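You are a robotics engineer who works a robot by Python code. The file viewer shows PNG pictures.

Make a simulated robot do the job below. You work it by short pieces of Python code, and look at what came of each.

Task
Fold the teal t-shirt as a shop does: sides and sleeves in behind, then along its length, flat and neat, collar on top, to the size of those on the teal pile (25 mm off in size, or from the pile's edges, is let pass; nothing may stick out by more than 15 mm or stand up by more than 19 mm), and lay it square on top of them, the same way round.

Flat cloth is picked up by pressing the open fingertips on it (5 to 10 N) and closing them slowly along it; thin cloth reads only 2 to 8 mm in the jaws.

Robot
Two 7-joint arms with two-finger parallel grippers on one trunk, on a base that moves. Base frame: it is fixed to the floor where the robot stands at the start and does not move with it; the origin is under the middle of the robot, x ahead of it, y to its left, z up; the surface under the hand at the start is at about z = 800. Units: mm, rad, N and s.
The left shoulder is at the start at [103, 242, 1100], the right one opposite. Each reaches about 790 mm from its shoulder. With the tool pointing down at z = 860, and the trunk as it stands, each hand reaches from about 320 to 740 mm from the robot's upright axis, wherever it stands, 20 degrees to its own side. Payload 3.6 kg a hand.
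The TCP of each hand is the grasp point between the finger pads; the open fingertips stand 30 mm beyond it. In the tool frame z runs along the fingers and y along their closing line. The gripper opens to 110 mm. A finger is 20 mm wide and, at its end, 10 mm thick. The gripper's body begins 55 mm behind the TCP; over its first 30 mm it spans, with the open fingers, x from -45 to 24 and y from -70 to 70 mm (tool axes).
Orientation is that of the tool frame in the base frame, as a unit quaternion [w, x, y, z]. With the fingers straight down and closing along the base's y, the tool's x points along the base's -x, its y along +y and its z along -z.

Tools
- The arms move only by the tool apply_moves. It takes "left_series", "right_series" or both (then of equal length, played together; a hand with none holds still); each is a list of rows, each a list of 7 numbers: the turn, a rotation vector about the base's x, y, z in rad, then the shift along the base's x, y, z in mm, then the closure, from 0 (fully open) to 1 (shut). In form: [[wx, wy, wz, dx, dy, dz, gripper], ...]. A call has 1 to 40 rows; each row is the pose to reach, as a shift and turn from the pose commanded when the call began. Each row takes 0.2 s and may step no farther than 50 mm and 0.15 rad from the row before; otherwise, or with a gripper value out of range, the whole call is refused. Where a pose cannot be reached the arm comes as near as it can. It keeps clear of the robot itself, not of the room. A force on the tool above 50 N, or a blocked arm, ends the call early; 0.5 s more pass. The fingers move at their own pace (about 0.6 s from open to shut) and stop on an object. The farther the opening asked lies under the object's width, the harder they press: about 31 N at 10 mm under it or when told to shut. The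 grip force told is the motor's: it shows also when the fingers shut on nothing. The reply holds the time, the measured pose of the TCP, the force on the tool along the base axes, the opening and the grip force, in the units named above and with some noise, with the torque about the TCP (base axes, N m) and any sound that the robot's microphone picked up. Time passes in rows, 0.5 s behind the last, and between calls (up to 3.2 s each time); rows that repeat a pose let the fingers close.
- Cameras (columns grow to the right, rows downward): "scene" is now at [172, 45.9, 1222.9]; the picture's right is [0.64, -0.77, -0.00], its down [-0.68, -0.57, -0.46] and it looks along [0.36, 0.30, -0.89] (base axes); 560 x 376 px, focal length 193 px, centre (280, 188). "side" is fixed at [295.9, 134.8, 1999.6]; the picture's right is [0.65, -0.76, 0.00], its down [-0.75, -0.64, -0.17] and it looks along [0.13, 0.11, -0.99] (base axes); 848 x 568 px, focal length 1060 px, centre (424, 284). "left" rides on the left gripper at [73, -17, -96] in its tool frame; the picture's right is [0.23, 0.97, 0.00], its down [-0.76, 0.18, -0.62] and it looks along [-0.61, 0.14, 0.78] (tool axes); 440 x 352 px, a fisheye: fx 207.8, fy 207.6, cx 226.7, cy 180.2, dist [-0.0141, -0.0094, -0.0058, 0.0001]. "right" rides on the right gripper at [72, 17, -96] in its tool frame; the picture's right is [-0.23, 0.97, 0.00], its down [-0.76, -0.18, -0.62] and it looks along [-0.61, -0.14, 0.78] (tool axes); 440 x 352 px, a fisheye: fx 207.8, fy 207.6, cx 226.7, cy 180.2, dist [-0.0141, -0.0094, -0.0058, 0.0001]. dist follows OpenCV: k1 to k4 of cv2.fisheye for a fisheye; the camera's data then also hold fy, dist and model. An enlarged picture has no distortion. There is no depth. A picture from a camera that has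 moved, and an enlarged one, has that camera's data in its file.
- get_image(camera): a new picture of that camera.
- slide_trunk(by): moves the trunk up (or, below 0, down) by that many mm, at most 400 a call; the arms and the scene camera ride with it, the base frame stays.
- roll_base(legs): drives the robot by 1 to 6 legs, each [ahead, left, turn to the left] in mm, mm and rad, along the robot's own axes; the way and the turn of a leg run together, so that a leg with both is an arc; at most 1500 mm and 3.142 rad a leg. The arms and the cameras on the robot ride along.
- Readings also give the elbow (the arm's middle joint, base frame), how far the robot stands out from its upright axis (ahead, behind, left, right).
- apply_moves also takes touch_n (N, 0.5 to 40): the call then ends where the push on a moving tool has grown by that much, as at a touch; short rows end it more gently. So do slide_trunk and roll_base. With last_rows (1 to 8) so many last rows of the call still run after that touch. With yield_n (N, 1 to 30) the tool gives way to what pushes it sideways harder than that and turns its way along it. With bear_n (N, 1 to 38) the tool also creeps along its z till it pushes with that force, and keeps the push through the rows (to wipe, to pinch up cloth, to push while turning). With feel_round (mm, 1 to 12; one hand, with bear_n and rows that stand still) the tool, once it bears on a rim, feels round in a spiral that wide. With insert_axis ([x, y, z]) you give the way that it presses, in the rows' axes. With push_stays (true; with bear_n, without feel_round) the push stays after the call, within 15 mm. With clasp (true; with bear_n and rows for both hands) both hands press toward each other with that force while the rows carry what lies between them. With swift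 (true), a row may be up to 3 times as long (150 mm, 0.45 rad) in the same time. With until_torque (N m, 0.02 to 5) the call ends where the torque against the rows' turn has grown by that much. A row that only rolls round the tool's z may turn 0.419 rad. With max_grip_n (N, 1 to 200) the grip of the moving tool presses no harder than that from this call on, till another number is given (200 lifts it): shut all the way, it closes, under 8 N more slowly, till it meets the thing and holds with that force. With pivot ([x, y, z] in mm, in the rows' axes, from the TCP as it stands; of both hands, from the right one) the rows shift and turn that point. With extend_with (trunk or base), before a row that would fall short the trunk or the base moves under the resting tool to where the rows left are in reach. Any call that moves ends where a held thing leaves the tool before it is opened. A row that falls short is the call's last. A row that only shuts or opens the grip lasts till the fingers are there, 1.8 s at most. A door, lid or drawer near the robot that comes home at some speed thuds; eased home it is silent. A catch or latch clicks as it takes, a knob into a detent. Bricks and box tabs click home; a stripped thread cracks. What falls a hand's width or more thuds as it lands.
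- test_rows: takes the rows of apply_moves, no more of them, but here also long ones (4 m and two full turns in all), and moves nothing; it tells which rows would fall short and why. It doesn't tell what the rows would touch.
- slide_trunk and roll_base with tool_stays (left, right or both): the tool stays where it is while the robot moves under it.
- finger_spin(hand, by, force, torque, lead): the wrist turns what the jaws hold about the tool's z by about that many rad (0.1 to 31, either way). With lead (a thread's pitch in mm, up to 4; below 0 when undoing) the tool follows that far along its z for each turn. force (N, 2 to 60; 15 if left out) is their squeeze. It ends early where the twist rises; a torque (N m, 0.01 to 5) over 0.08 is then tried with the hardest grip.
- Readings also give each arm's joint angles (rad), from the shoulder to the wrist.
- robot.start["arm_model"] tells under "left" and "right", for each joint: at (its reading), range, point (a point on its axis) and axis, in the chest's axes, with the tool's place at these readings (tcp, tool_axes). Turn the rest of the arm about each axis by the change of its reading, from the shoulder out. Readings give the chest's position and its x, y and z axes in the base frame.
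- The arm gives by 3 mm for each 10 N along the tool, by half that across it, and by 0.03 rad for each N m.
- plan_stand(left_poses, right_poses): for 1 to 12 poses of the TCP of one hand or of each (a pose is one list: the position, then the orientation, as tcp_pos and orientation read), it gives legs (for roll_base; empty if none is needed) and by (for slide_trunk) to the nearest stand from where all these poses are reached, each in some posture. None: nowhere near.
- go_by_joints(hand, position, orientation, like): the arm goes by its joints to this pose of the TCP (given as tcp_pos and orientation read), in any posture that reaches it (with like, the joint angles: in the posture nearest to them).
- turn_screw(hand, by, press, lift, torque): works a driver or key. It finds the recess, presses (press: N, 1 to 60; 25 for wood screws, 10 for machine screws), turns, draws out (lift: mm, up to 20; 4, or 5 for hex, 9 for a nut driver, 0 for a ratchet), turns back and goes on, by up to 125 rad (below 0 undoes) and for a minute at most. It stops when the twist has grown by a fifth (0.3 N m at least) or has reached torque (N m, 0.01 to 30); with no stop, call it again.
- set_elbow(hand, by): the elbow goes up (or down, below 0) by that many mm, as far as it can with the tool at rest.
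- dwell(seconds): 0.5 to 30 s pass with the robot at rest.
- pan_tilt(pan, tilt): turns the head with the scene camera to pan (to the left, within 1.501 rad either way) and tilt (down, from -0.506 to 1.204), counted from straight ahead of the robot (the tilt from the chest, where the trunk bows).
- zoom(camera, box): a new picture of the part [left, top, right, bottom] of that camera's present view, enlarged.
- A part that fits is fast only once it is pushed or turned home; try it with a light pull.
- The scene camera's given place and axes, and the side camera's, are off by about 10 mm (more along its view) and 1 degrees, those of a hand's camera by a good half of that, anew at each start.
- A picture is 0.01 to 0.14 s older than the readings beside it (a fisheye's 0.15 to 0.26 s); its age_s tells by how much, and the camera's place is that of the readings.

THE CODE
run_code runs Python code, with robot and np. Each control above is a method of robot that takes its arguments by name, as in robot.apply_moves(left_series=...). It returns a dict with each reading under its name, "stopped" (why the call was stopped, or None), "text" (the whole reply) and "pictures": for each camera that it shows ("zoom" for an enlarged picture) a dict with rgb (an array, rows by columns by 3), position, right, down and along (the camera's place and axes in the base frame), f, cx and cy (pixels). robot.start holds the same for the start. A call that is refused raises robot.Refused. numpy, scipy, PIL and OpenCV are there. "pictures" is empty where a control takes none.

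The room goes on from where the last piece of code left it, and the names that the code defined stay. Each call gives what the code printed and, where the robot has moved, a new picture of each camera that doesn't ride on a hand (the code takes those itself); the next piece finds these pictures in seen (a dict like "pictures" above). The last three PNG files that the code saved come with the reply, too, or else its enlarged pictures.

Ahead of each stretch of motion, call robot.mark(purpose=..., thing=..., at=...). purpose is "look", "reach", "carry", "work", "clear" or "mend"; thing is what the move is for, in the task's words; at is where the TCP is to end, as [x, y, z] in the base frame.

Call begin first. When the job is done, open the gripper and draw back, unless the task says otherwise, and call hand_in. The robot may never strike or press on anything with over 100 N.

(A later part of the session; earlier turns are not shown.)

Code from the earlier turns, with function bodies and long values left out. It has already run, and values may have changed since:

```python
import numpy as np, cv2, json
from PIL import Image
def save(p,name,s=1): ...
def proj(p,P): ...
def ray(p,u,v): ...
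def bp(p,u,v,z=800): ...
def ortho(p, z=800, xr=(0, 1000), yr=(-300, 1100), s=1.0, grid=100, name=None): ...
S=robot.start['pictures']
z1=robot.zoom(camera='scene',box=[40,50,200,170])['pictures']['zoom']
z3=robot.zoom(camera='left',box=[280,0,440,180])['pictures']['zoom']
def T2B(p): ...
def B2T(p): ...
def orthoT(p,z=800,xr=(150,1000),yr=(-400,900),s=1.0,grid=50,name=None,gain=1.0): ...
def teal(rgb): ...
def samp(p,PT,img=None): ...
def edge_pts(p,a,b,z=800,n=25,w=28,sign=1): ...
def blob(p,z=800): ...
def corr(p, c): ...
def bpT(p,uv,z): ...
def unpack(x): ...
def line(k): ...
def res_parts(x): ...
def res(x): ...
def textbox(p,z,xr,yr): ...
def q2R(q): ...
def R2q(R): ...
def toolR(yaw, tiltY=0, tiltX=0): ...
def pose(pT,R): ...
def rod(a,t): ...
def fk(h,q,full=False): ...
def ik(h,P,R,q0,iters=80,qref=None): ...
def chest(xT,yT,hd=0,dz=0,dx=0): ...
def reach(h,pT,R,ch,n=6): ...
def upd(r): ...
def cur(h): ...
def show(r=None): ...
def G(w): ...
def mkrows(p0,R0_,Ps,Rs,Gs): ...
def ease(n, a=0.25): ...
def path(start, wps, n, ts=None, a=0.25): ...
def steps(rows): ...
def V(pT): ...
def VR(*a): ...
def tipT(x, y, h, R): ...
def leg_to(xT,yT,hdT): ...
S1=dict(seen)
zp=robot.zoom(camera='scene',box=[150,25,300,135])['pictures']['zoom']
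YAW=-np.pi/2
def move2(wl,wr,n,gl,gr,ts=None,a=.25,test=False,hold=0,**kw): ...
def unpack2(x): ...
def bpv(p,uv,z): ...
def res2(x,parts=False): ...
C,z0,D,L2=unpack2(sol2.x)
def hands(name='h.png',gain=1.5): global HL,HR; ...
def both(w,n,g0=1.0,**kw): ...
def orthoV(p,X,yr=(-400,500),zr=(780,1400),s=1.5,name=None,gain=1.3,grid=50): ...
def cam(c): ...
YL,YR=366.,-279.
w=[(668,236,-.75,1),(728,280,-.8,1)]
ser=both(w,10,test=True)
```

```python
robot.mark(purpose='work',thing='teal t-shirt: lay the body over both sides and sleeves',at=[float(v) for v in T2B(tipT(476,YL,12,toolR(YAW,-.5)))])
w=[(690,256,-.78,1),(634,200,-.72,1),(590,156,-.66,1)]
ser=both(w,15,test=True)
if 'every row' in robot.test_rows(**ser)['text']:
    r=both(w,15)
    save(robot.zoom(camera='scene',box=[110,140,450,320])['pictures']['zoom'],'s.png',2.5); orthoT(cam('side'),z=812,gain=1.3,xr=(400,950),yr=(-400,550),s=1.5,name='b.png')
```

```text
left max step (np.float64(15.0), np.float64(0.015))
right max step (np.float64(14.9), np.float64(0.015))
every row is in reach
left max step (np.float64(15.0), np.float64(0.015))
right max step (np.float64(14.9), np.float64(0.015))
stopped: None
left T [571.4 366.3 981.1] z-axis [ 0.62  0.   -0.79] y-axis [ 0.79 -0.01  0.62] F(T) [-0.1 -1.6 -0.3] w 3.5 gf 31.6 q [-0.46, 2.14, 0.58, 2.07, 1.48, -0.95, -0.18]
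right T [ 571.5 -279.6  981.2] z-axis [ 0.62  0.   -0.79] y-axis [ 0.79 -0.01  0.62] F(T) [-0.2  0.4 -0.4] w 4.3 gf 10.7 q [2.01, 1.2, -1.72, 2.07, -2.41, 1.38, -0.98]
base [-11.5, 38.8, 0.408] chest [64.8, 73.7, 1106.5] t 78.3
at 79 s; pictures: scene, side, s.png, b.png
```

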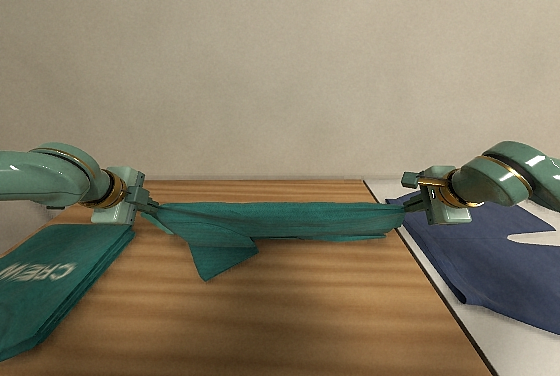

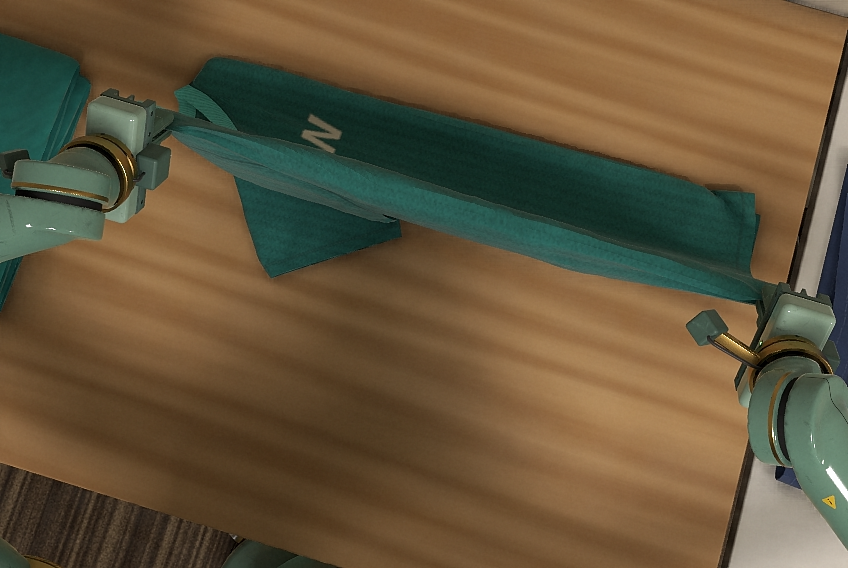

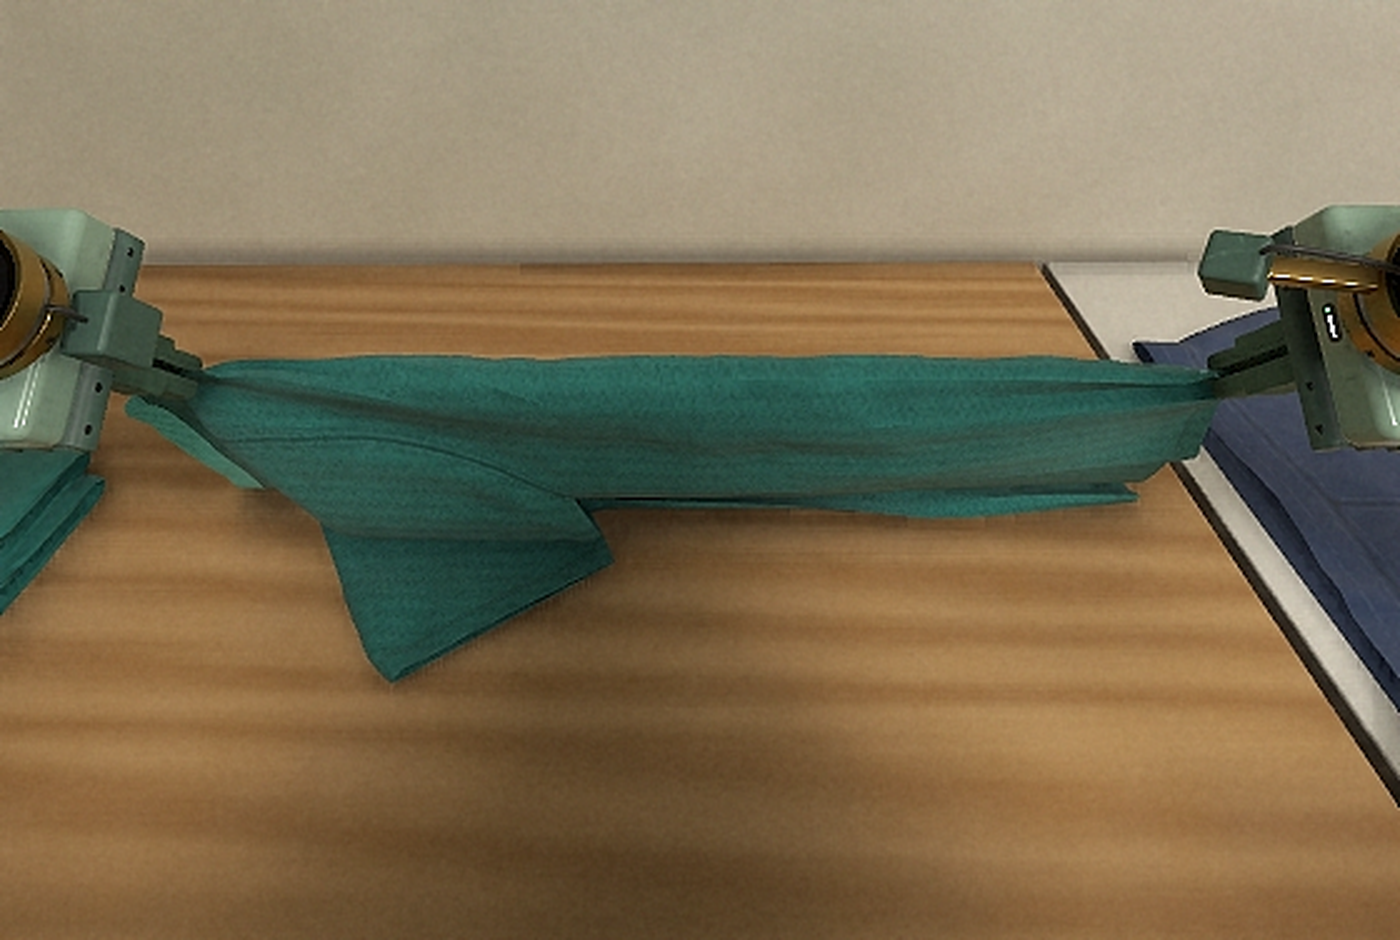

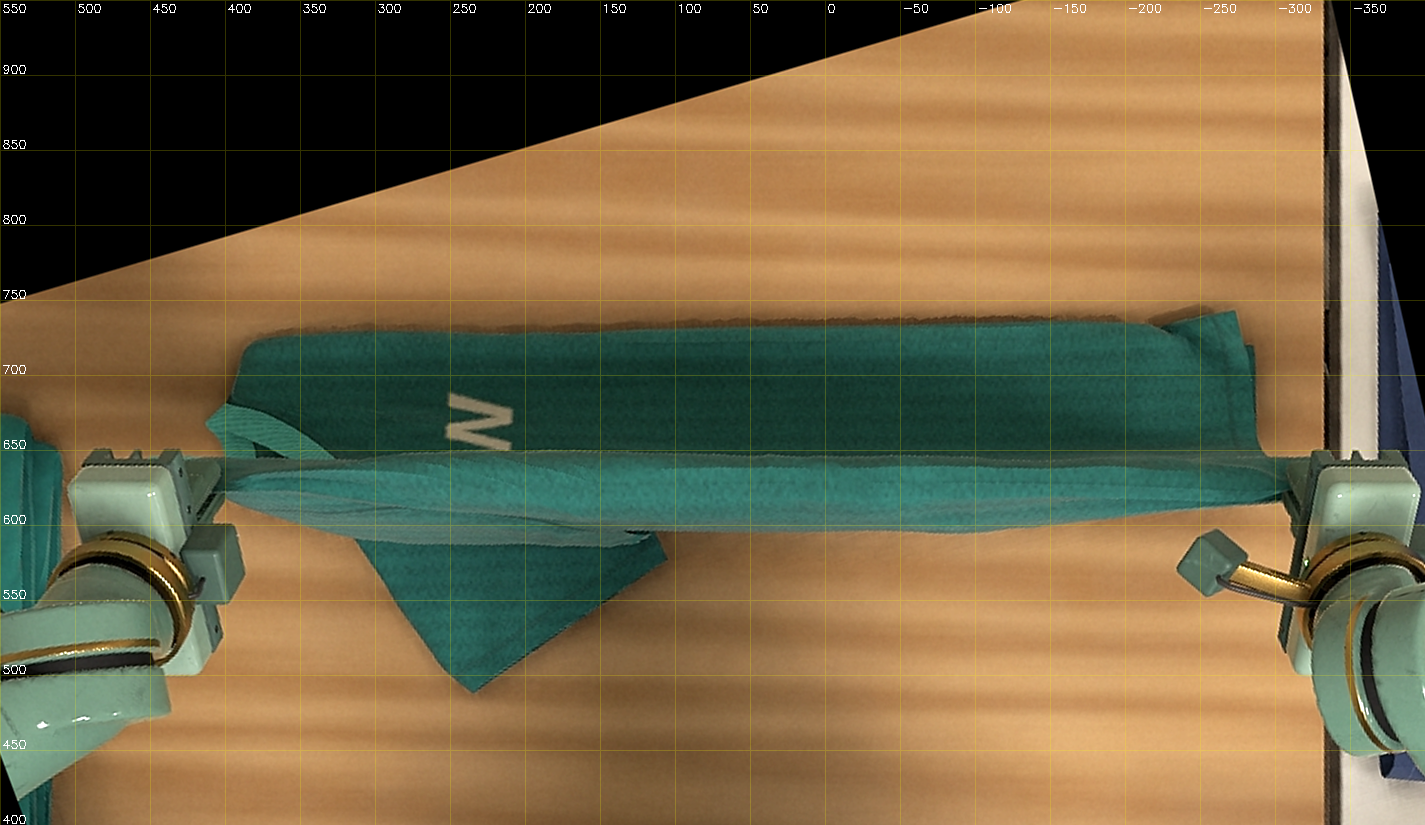

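```python
w=[(538,103,-.6,1),(499,62,-.55,1),(483,34,-.5,1),(479,11,-.5,1)]
ser=both(w,16,test=True)
if 'every row' in robot.test_rows(**ser)['text']:
    r=both(w,16)
    save(robot.zoom(camera='scene',box=[110,170,450,320])['pictures']['zoom'],'s.png',2.5); orthoT(cam('side'),z=812,gain=1.3,xr=(400,950),yr=(-400,550),s=1.5,name='b.png'); hands()
```

```text
left max step (np.float64(14.1), np.float64(0.022))
right max step (np.float64(14.1), np.float64(0.022))
every row is in reach
left max step (np.float64(14.1), np.float64(0.022))
right max step (np.float64(14.1), np.float64(0.022))
stopped: None
left T [463.7 365.6 839. ] z-axis [ 0.48 -0.   -0.88] y-axis [0.88 0.   0.48] F(T) [-0.  -0.8  0. ] w 3.5 gf 31.1 q [-0.7, 1.98, 0.44, 2.32, 1.05, -1.0, 0.13]
right T [ 464.8 -278.3  838.4] z-axis [ 0.48 -0.   -0.88] y-axis [0.88 0.   0.48] F(T) [-0.2 -0.   0.5] w 4.3 gf 10.8 q [1.73, 1.35, -1.87, 2.33, -2.68, 1.28, -0.74]
base [-11.5, 38.8, 0.408] chest [64.9, 73.6, 1105.9] t 82.6
at 83 s; pictures: scene, side, s.png, b.png, h.png
```

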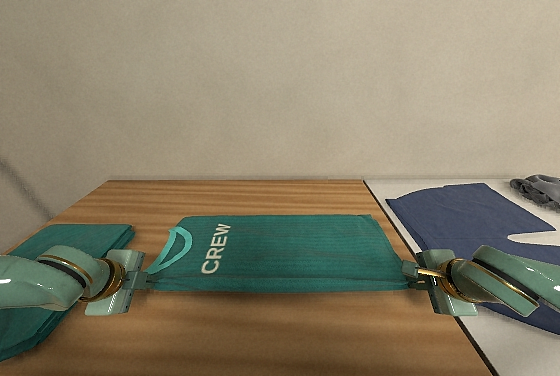

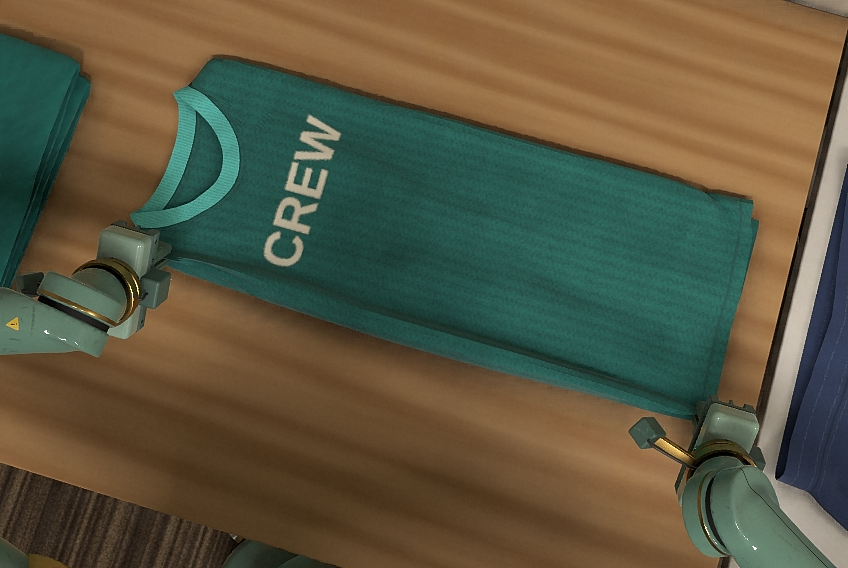

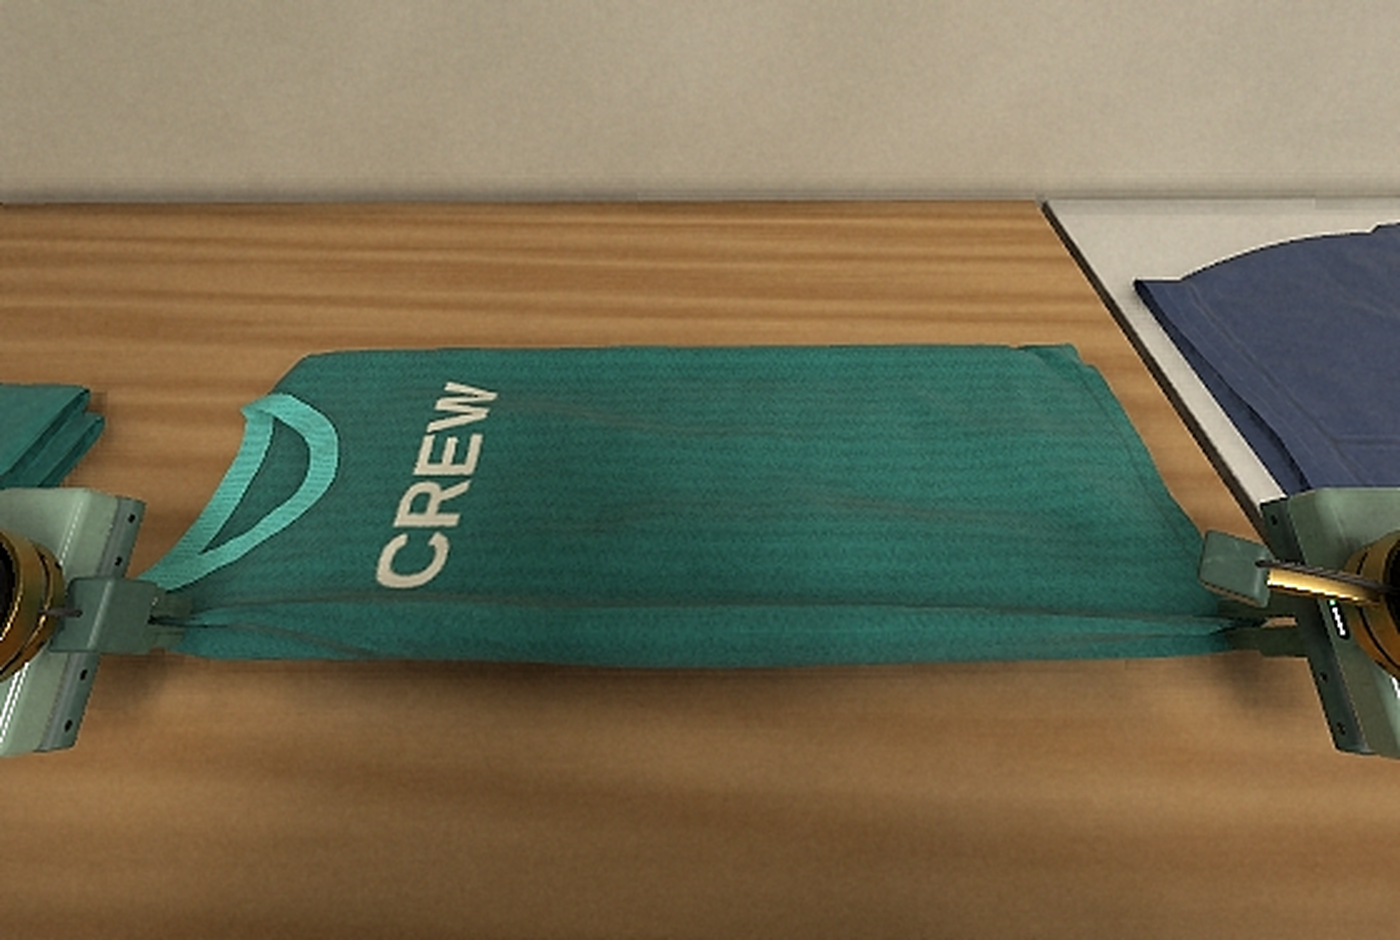

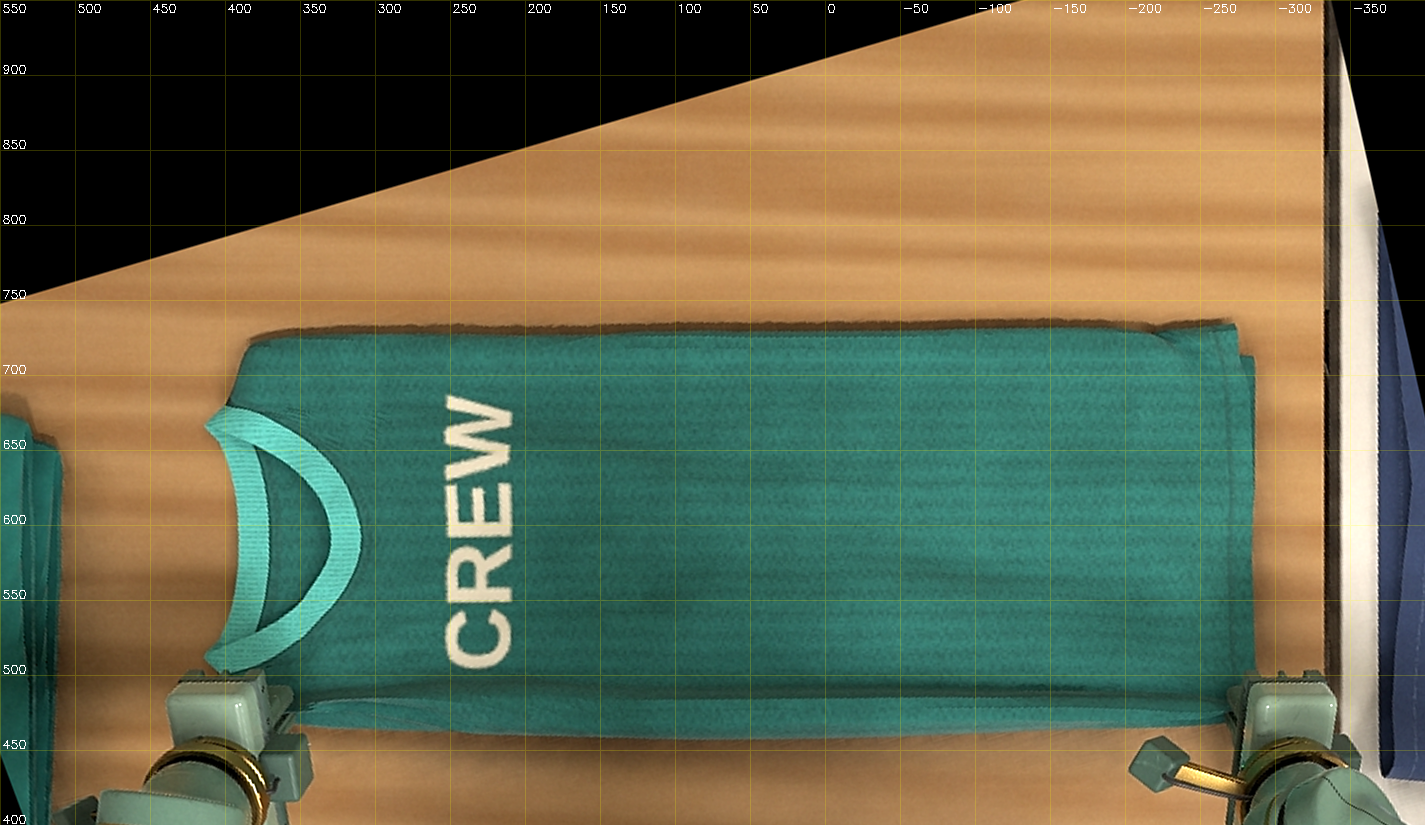

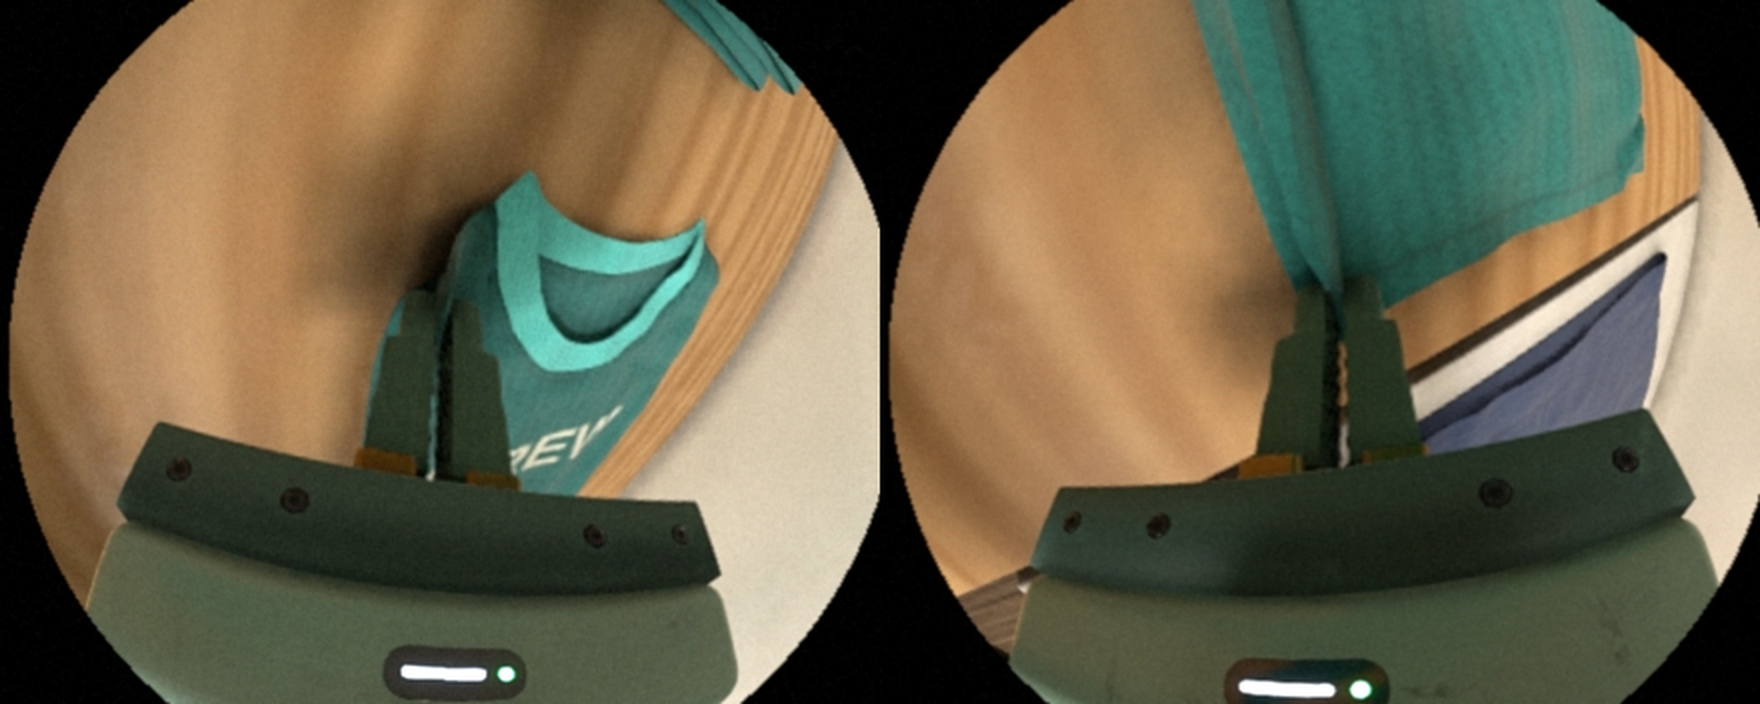

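```python
w=[(466,11,-.5,1)]
ser=both(w,4,test=True)
if 'every row' in robot.test_rows(**ser)['text']:
    r=both(w,4)
    save(robot.zoom(camera='scene',box=[110,170,450,320])['pictures']['zoom'],'s.png',2.5); orthoT(cam('side'),z=812,gain=1.3,xr=(400,950),yr=(-400,550),s=1.5,name='b.png'); hands()
```

```text
left max step (np.float64(3.7), np.float64(0.001))
right max step (np.float64(4.0), np.float64(0.001))
every row is in reach
left max step (np.float64(3.7), np.float64(0.001))
right max step (np.float64(4.0), np.float64(0.001))
stopped: None
left T [452.2 366.2 838.3] z-axis [ 0.48 -0.   -0.88] y-axis [0.88 0.   0.48] F(T) [-0.1 -1.   0.2] w 3.5 gf 30.9 q [-0.68, 1.94, 0.42, 2.36, 1.03, -1.03, 0.13]
right T [ 451.4 -279.2  838.5] z-axis [ 0.48 -0.   -0.88] y-axis [0.88 0.   0.48] F(T) [0.4 0.6 0.2] w 4.3 gf 10.7 q [1.72, 1.39, -1.87, 2.37, -2.7, 1.29, -0.73]
base [-11.5, 38.8, 0.408] chest [65.0, 73.6, 1105.9] t 83.8
at 84 s; pictures: scene, side, s.png, b.png, h.png
```

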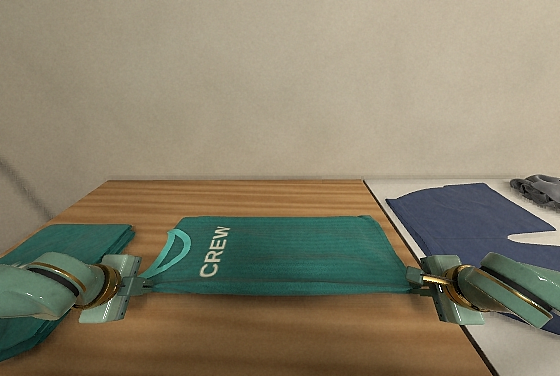

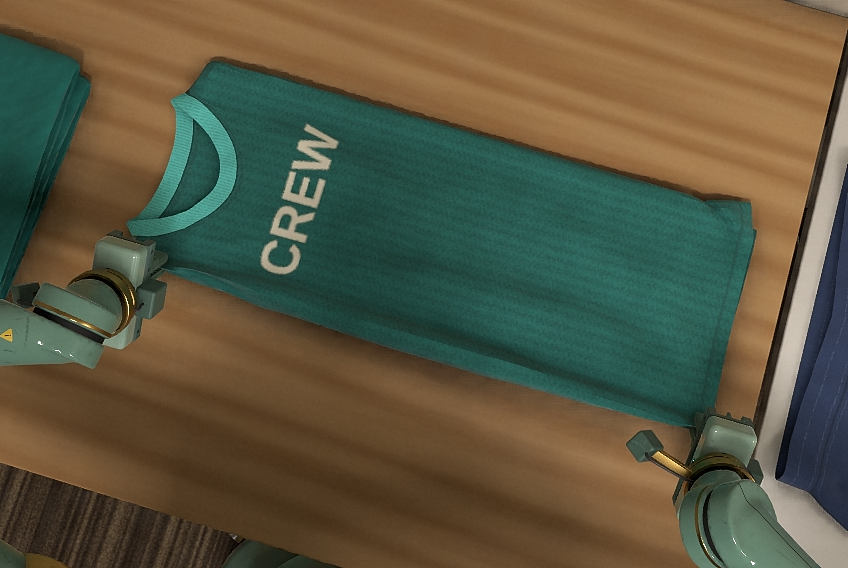

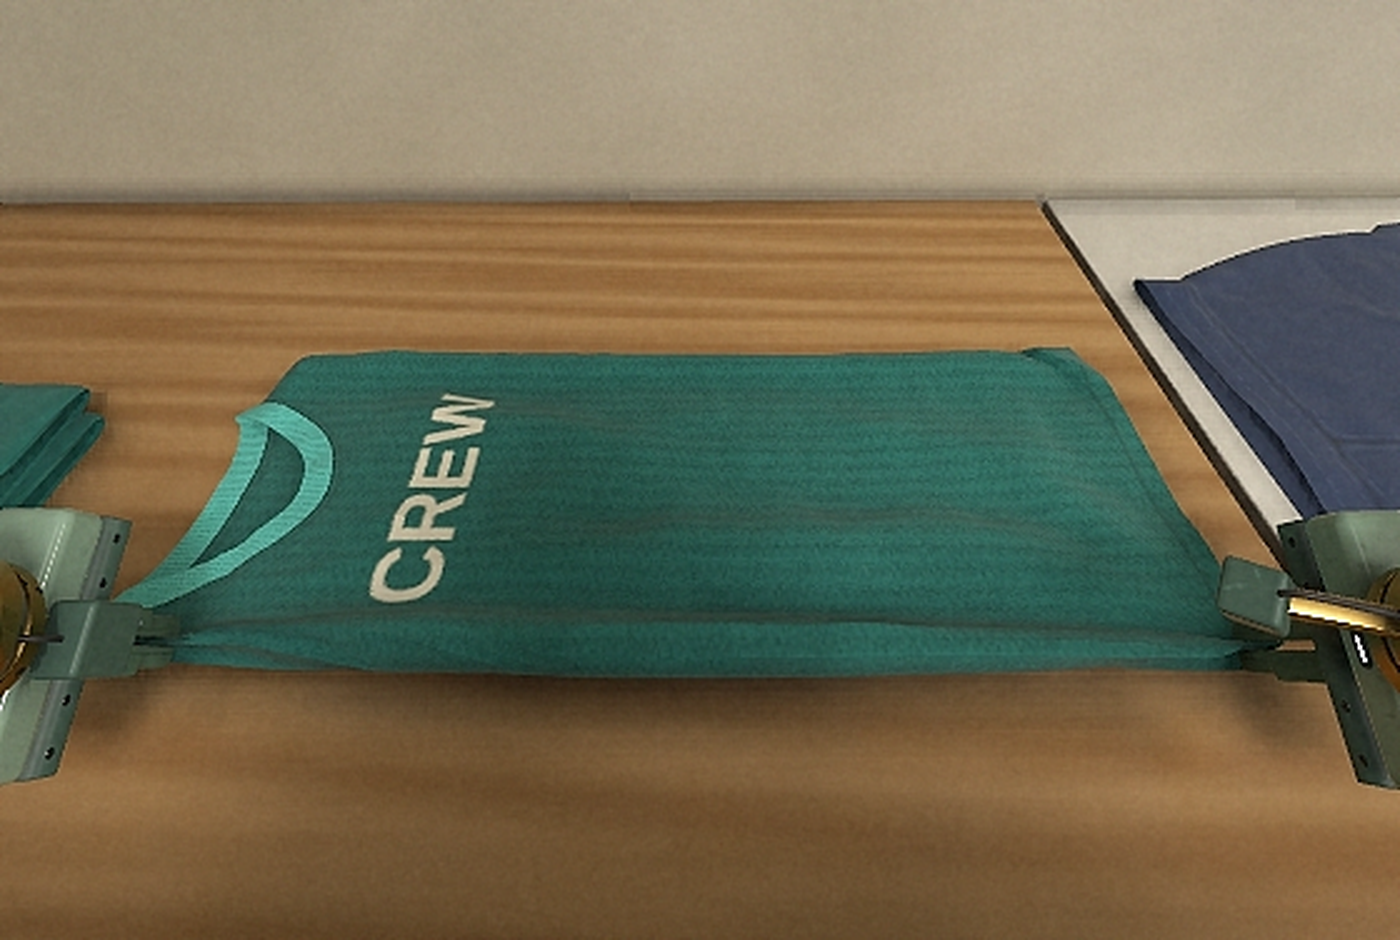

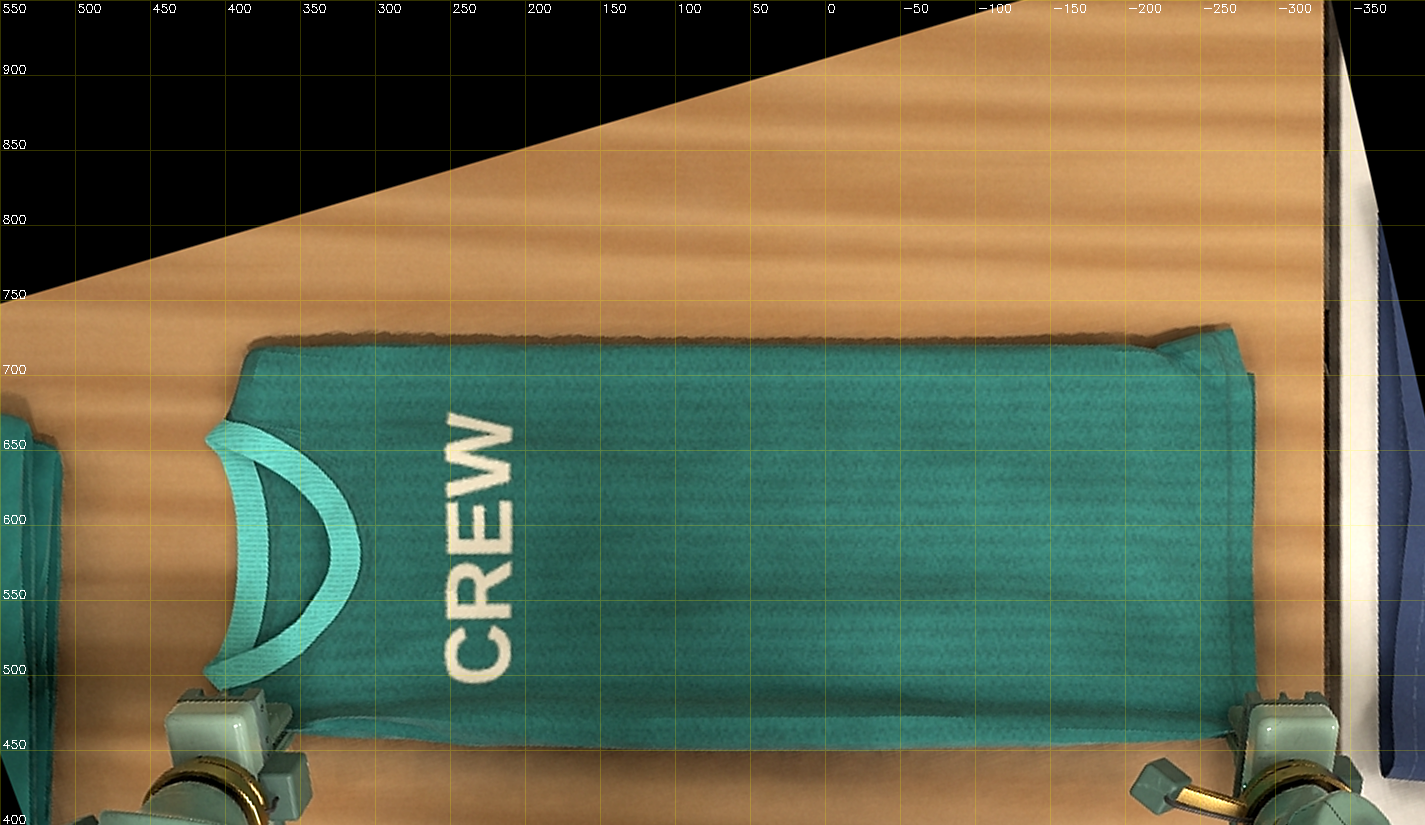

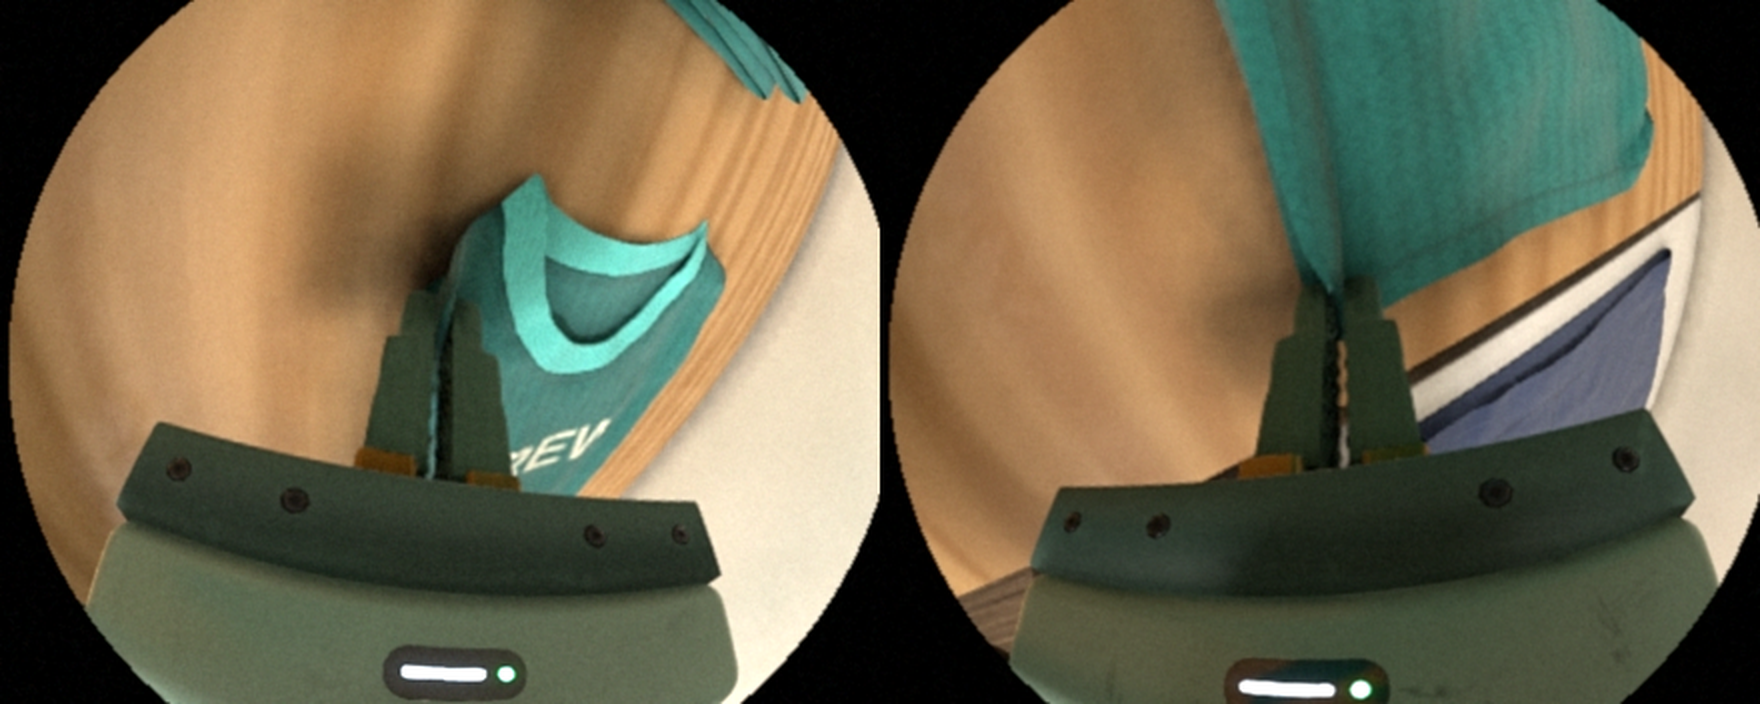

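```python
srcs=[(zp,'scene'),(z1,'scene'),(z3,'left'),(S1['left'],'left'),(S['left'],'left')]
def patch(p,c,z):
    im=orthoT(corr(p,C[c]),z=z,xr=(455,545),yr=(535,645),s=2,grid=0).astype(np.float32)[...,0]; return im-cv2.GaussianBlur(im,(0,0),15)
for z in (826,830,834,838,842,846):
    ref=patch(zp,'scene',z); o=[]
    for p,c in srcs[1:]:
        (dx,dy),_=cv2.phaseCorrelate(cv2.GaussianBlur(ref,(0,0),2),cv2.GaussianBlur(patch(p,c,z),(0,0),2),cv2.createHanningWindow(ref.shape[::-1],cv2.CV_32F)); o.append((round(-dy/2,1),round(-dx/2,1)))
    print(z,o)
ims=[orthoT(corr(p,C[c]),z=834,xr=(280,730),yr=(450,850),s=1.5,gain=1.4,grid=25) for p,c in ((zp,'scene'),(S1['side'],'side'),(S1['left'],'left'))]
Image.fromarray(np.hstack(ims)).save('b.png')
```

```text
826 [(-0.8, 0.0), (0.5, 1.0), (2.2, 0.0), (0.5, 0.1)]
830 [(-0.4, -0.7), (3.5, 2.2), (-0.3, -0.2), (21.4, -0.4)]
834 [(-0.9, -2.2), (6.5, 3.2), (0.3, -10.2), (12.3, 0.3)]
838 [(1.2, -0.1), (13.6, 0.4), (0.2, 8.0), (12.7, -0.5)]
842 [(1.7, -0.3), (15.8, -0.5), (-24.4, 0.3), (15.9, -0.2)]
846 [(2.0, -0.1), (18.4, -0.5), (-0.2, 15.6), (18.7, 0.3)]
at 84 s; pictures: b.png
```

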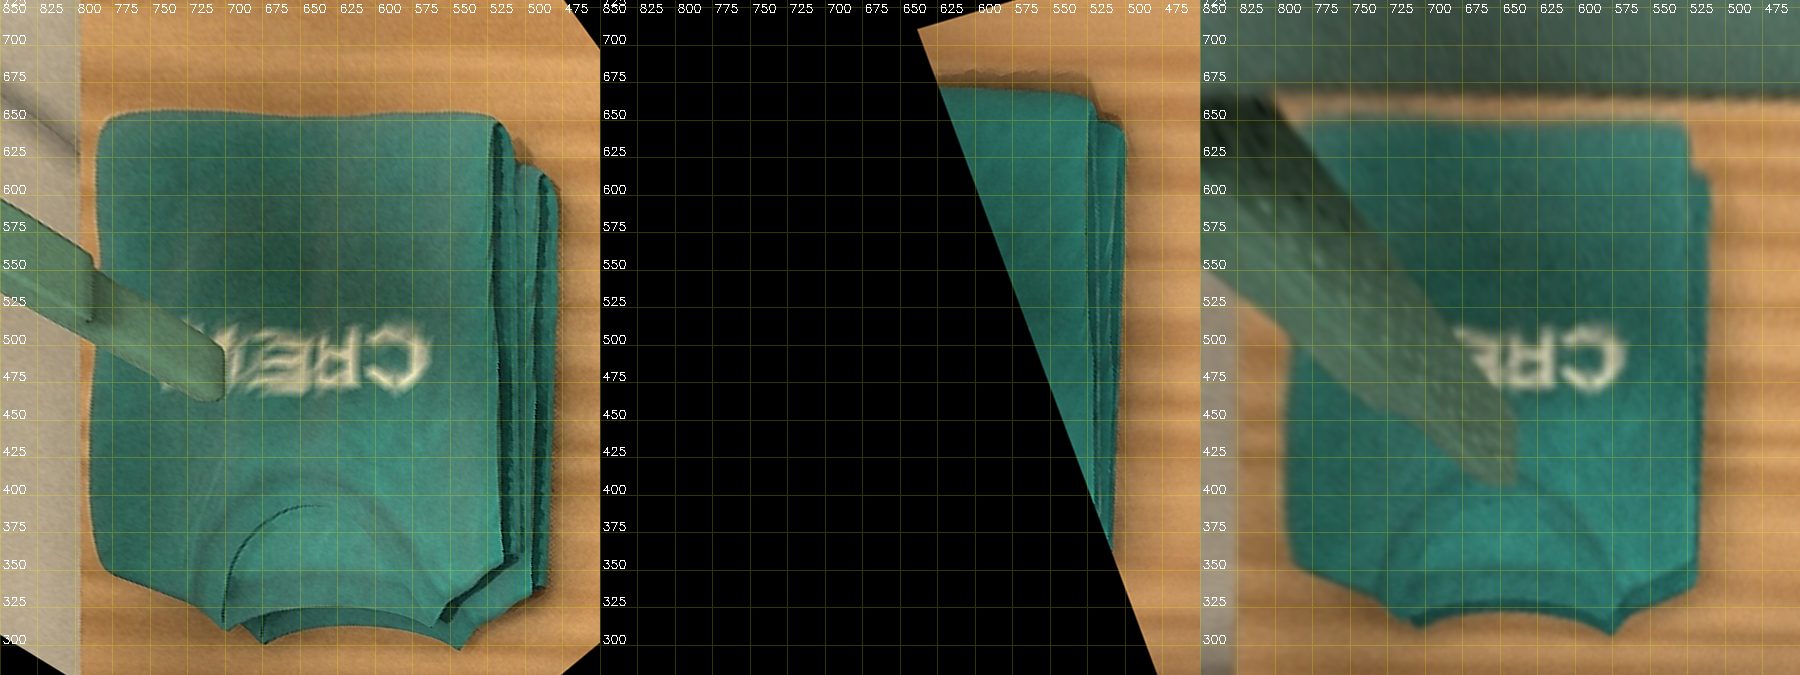

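```python
w=[(463,13,-.5,G(14)),(459,18,-.5,G(28)),(448,45,-.4,G(40)),(445,90,-.2,G(56))]
ts=[0,.22,.45,.72,1]
ser=both(w,10,ts=ts,test=True)
if 'every row' in robot.test_rows(**ser)['text']:
    robot.mark(purpose='clear',thing='teal t-shirt: let go of the side fold',at=[float(v) for v in T2B(tipT(445,YL,90,toolR(YAW,-.2)))])
    r=both(w,10,ts=ts)
    save(robot.zoom(camera='scene',box=[110,170,450,320])['pictures']['zoom'],'s.png',2.5); orthoT(cam('side'),z=812,gain=1.3,xr=(400,950),yr=(-400,550),s=1.5,name='b.png'); hands()
```

```text
left max step (np.float64(18.8), np.float64(0.087))
right max step (np.float64(18.8), np.float64(0.087))
every row is in reach
left max step (np.float64(18.8), np.float64(0.087))
right max step (np.float64(18.8), np.float64(0.087))
stopped: None
left T [438.7 366.2 920.1] z-axis [ 0.2  -0.   -0.98] y-axis [ 0.98 -0.    0.2 ] F(T) [-0.2 -0.   0.1] w 56.2 gf 0.1 q [-0.34, 2.05, 0.41, 2.28, 1.91, -1.22, -0.26]
right T [ 438.9 -279.2  920.2] z-axis [ 0.2   0.01 -0.98] y-axis [ 0.98 -0.    0.2 ] F(T) [-0.  -0.3 -0.4] w 56.6 gf 0.0 q [2.02, 1.34, -1.79, 2.28, -2.22, 1.69, -1.12]
base [-11.6, 38.8, 0.408] chest [64.7, 73.5, 1106.3] t 86.5
at 87 s; pictures: scene, side, s.png, b.png, h.png
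```

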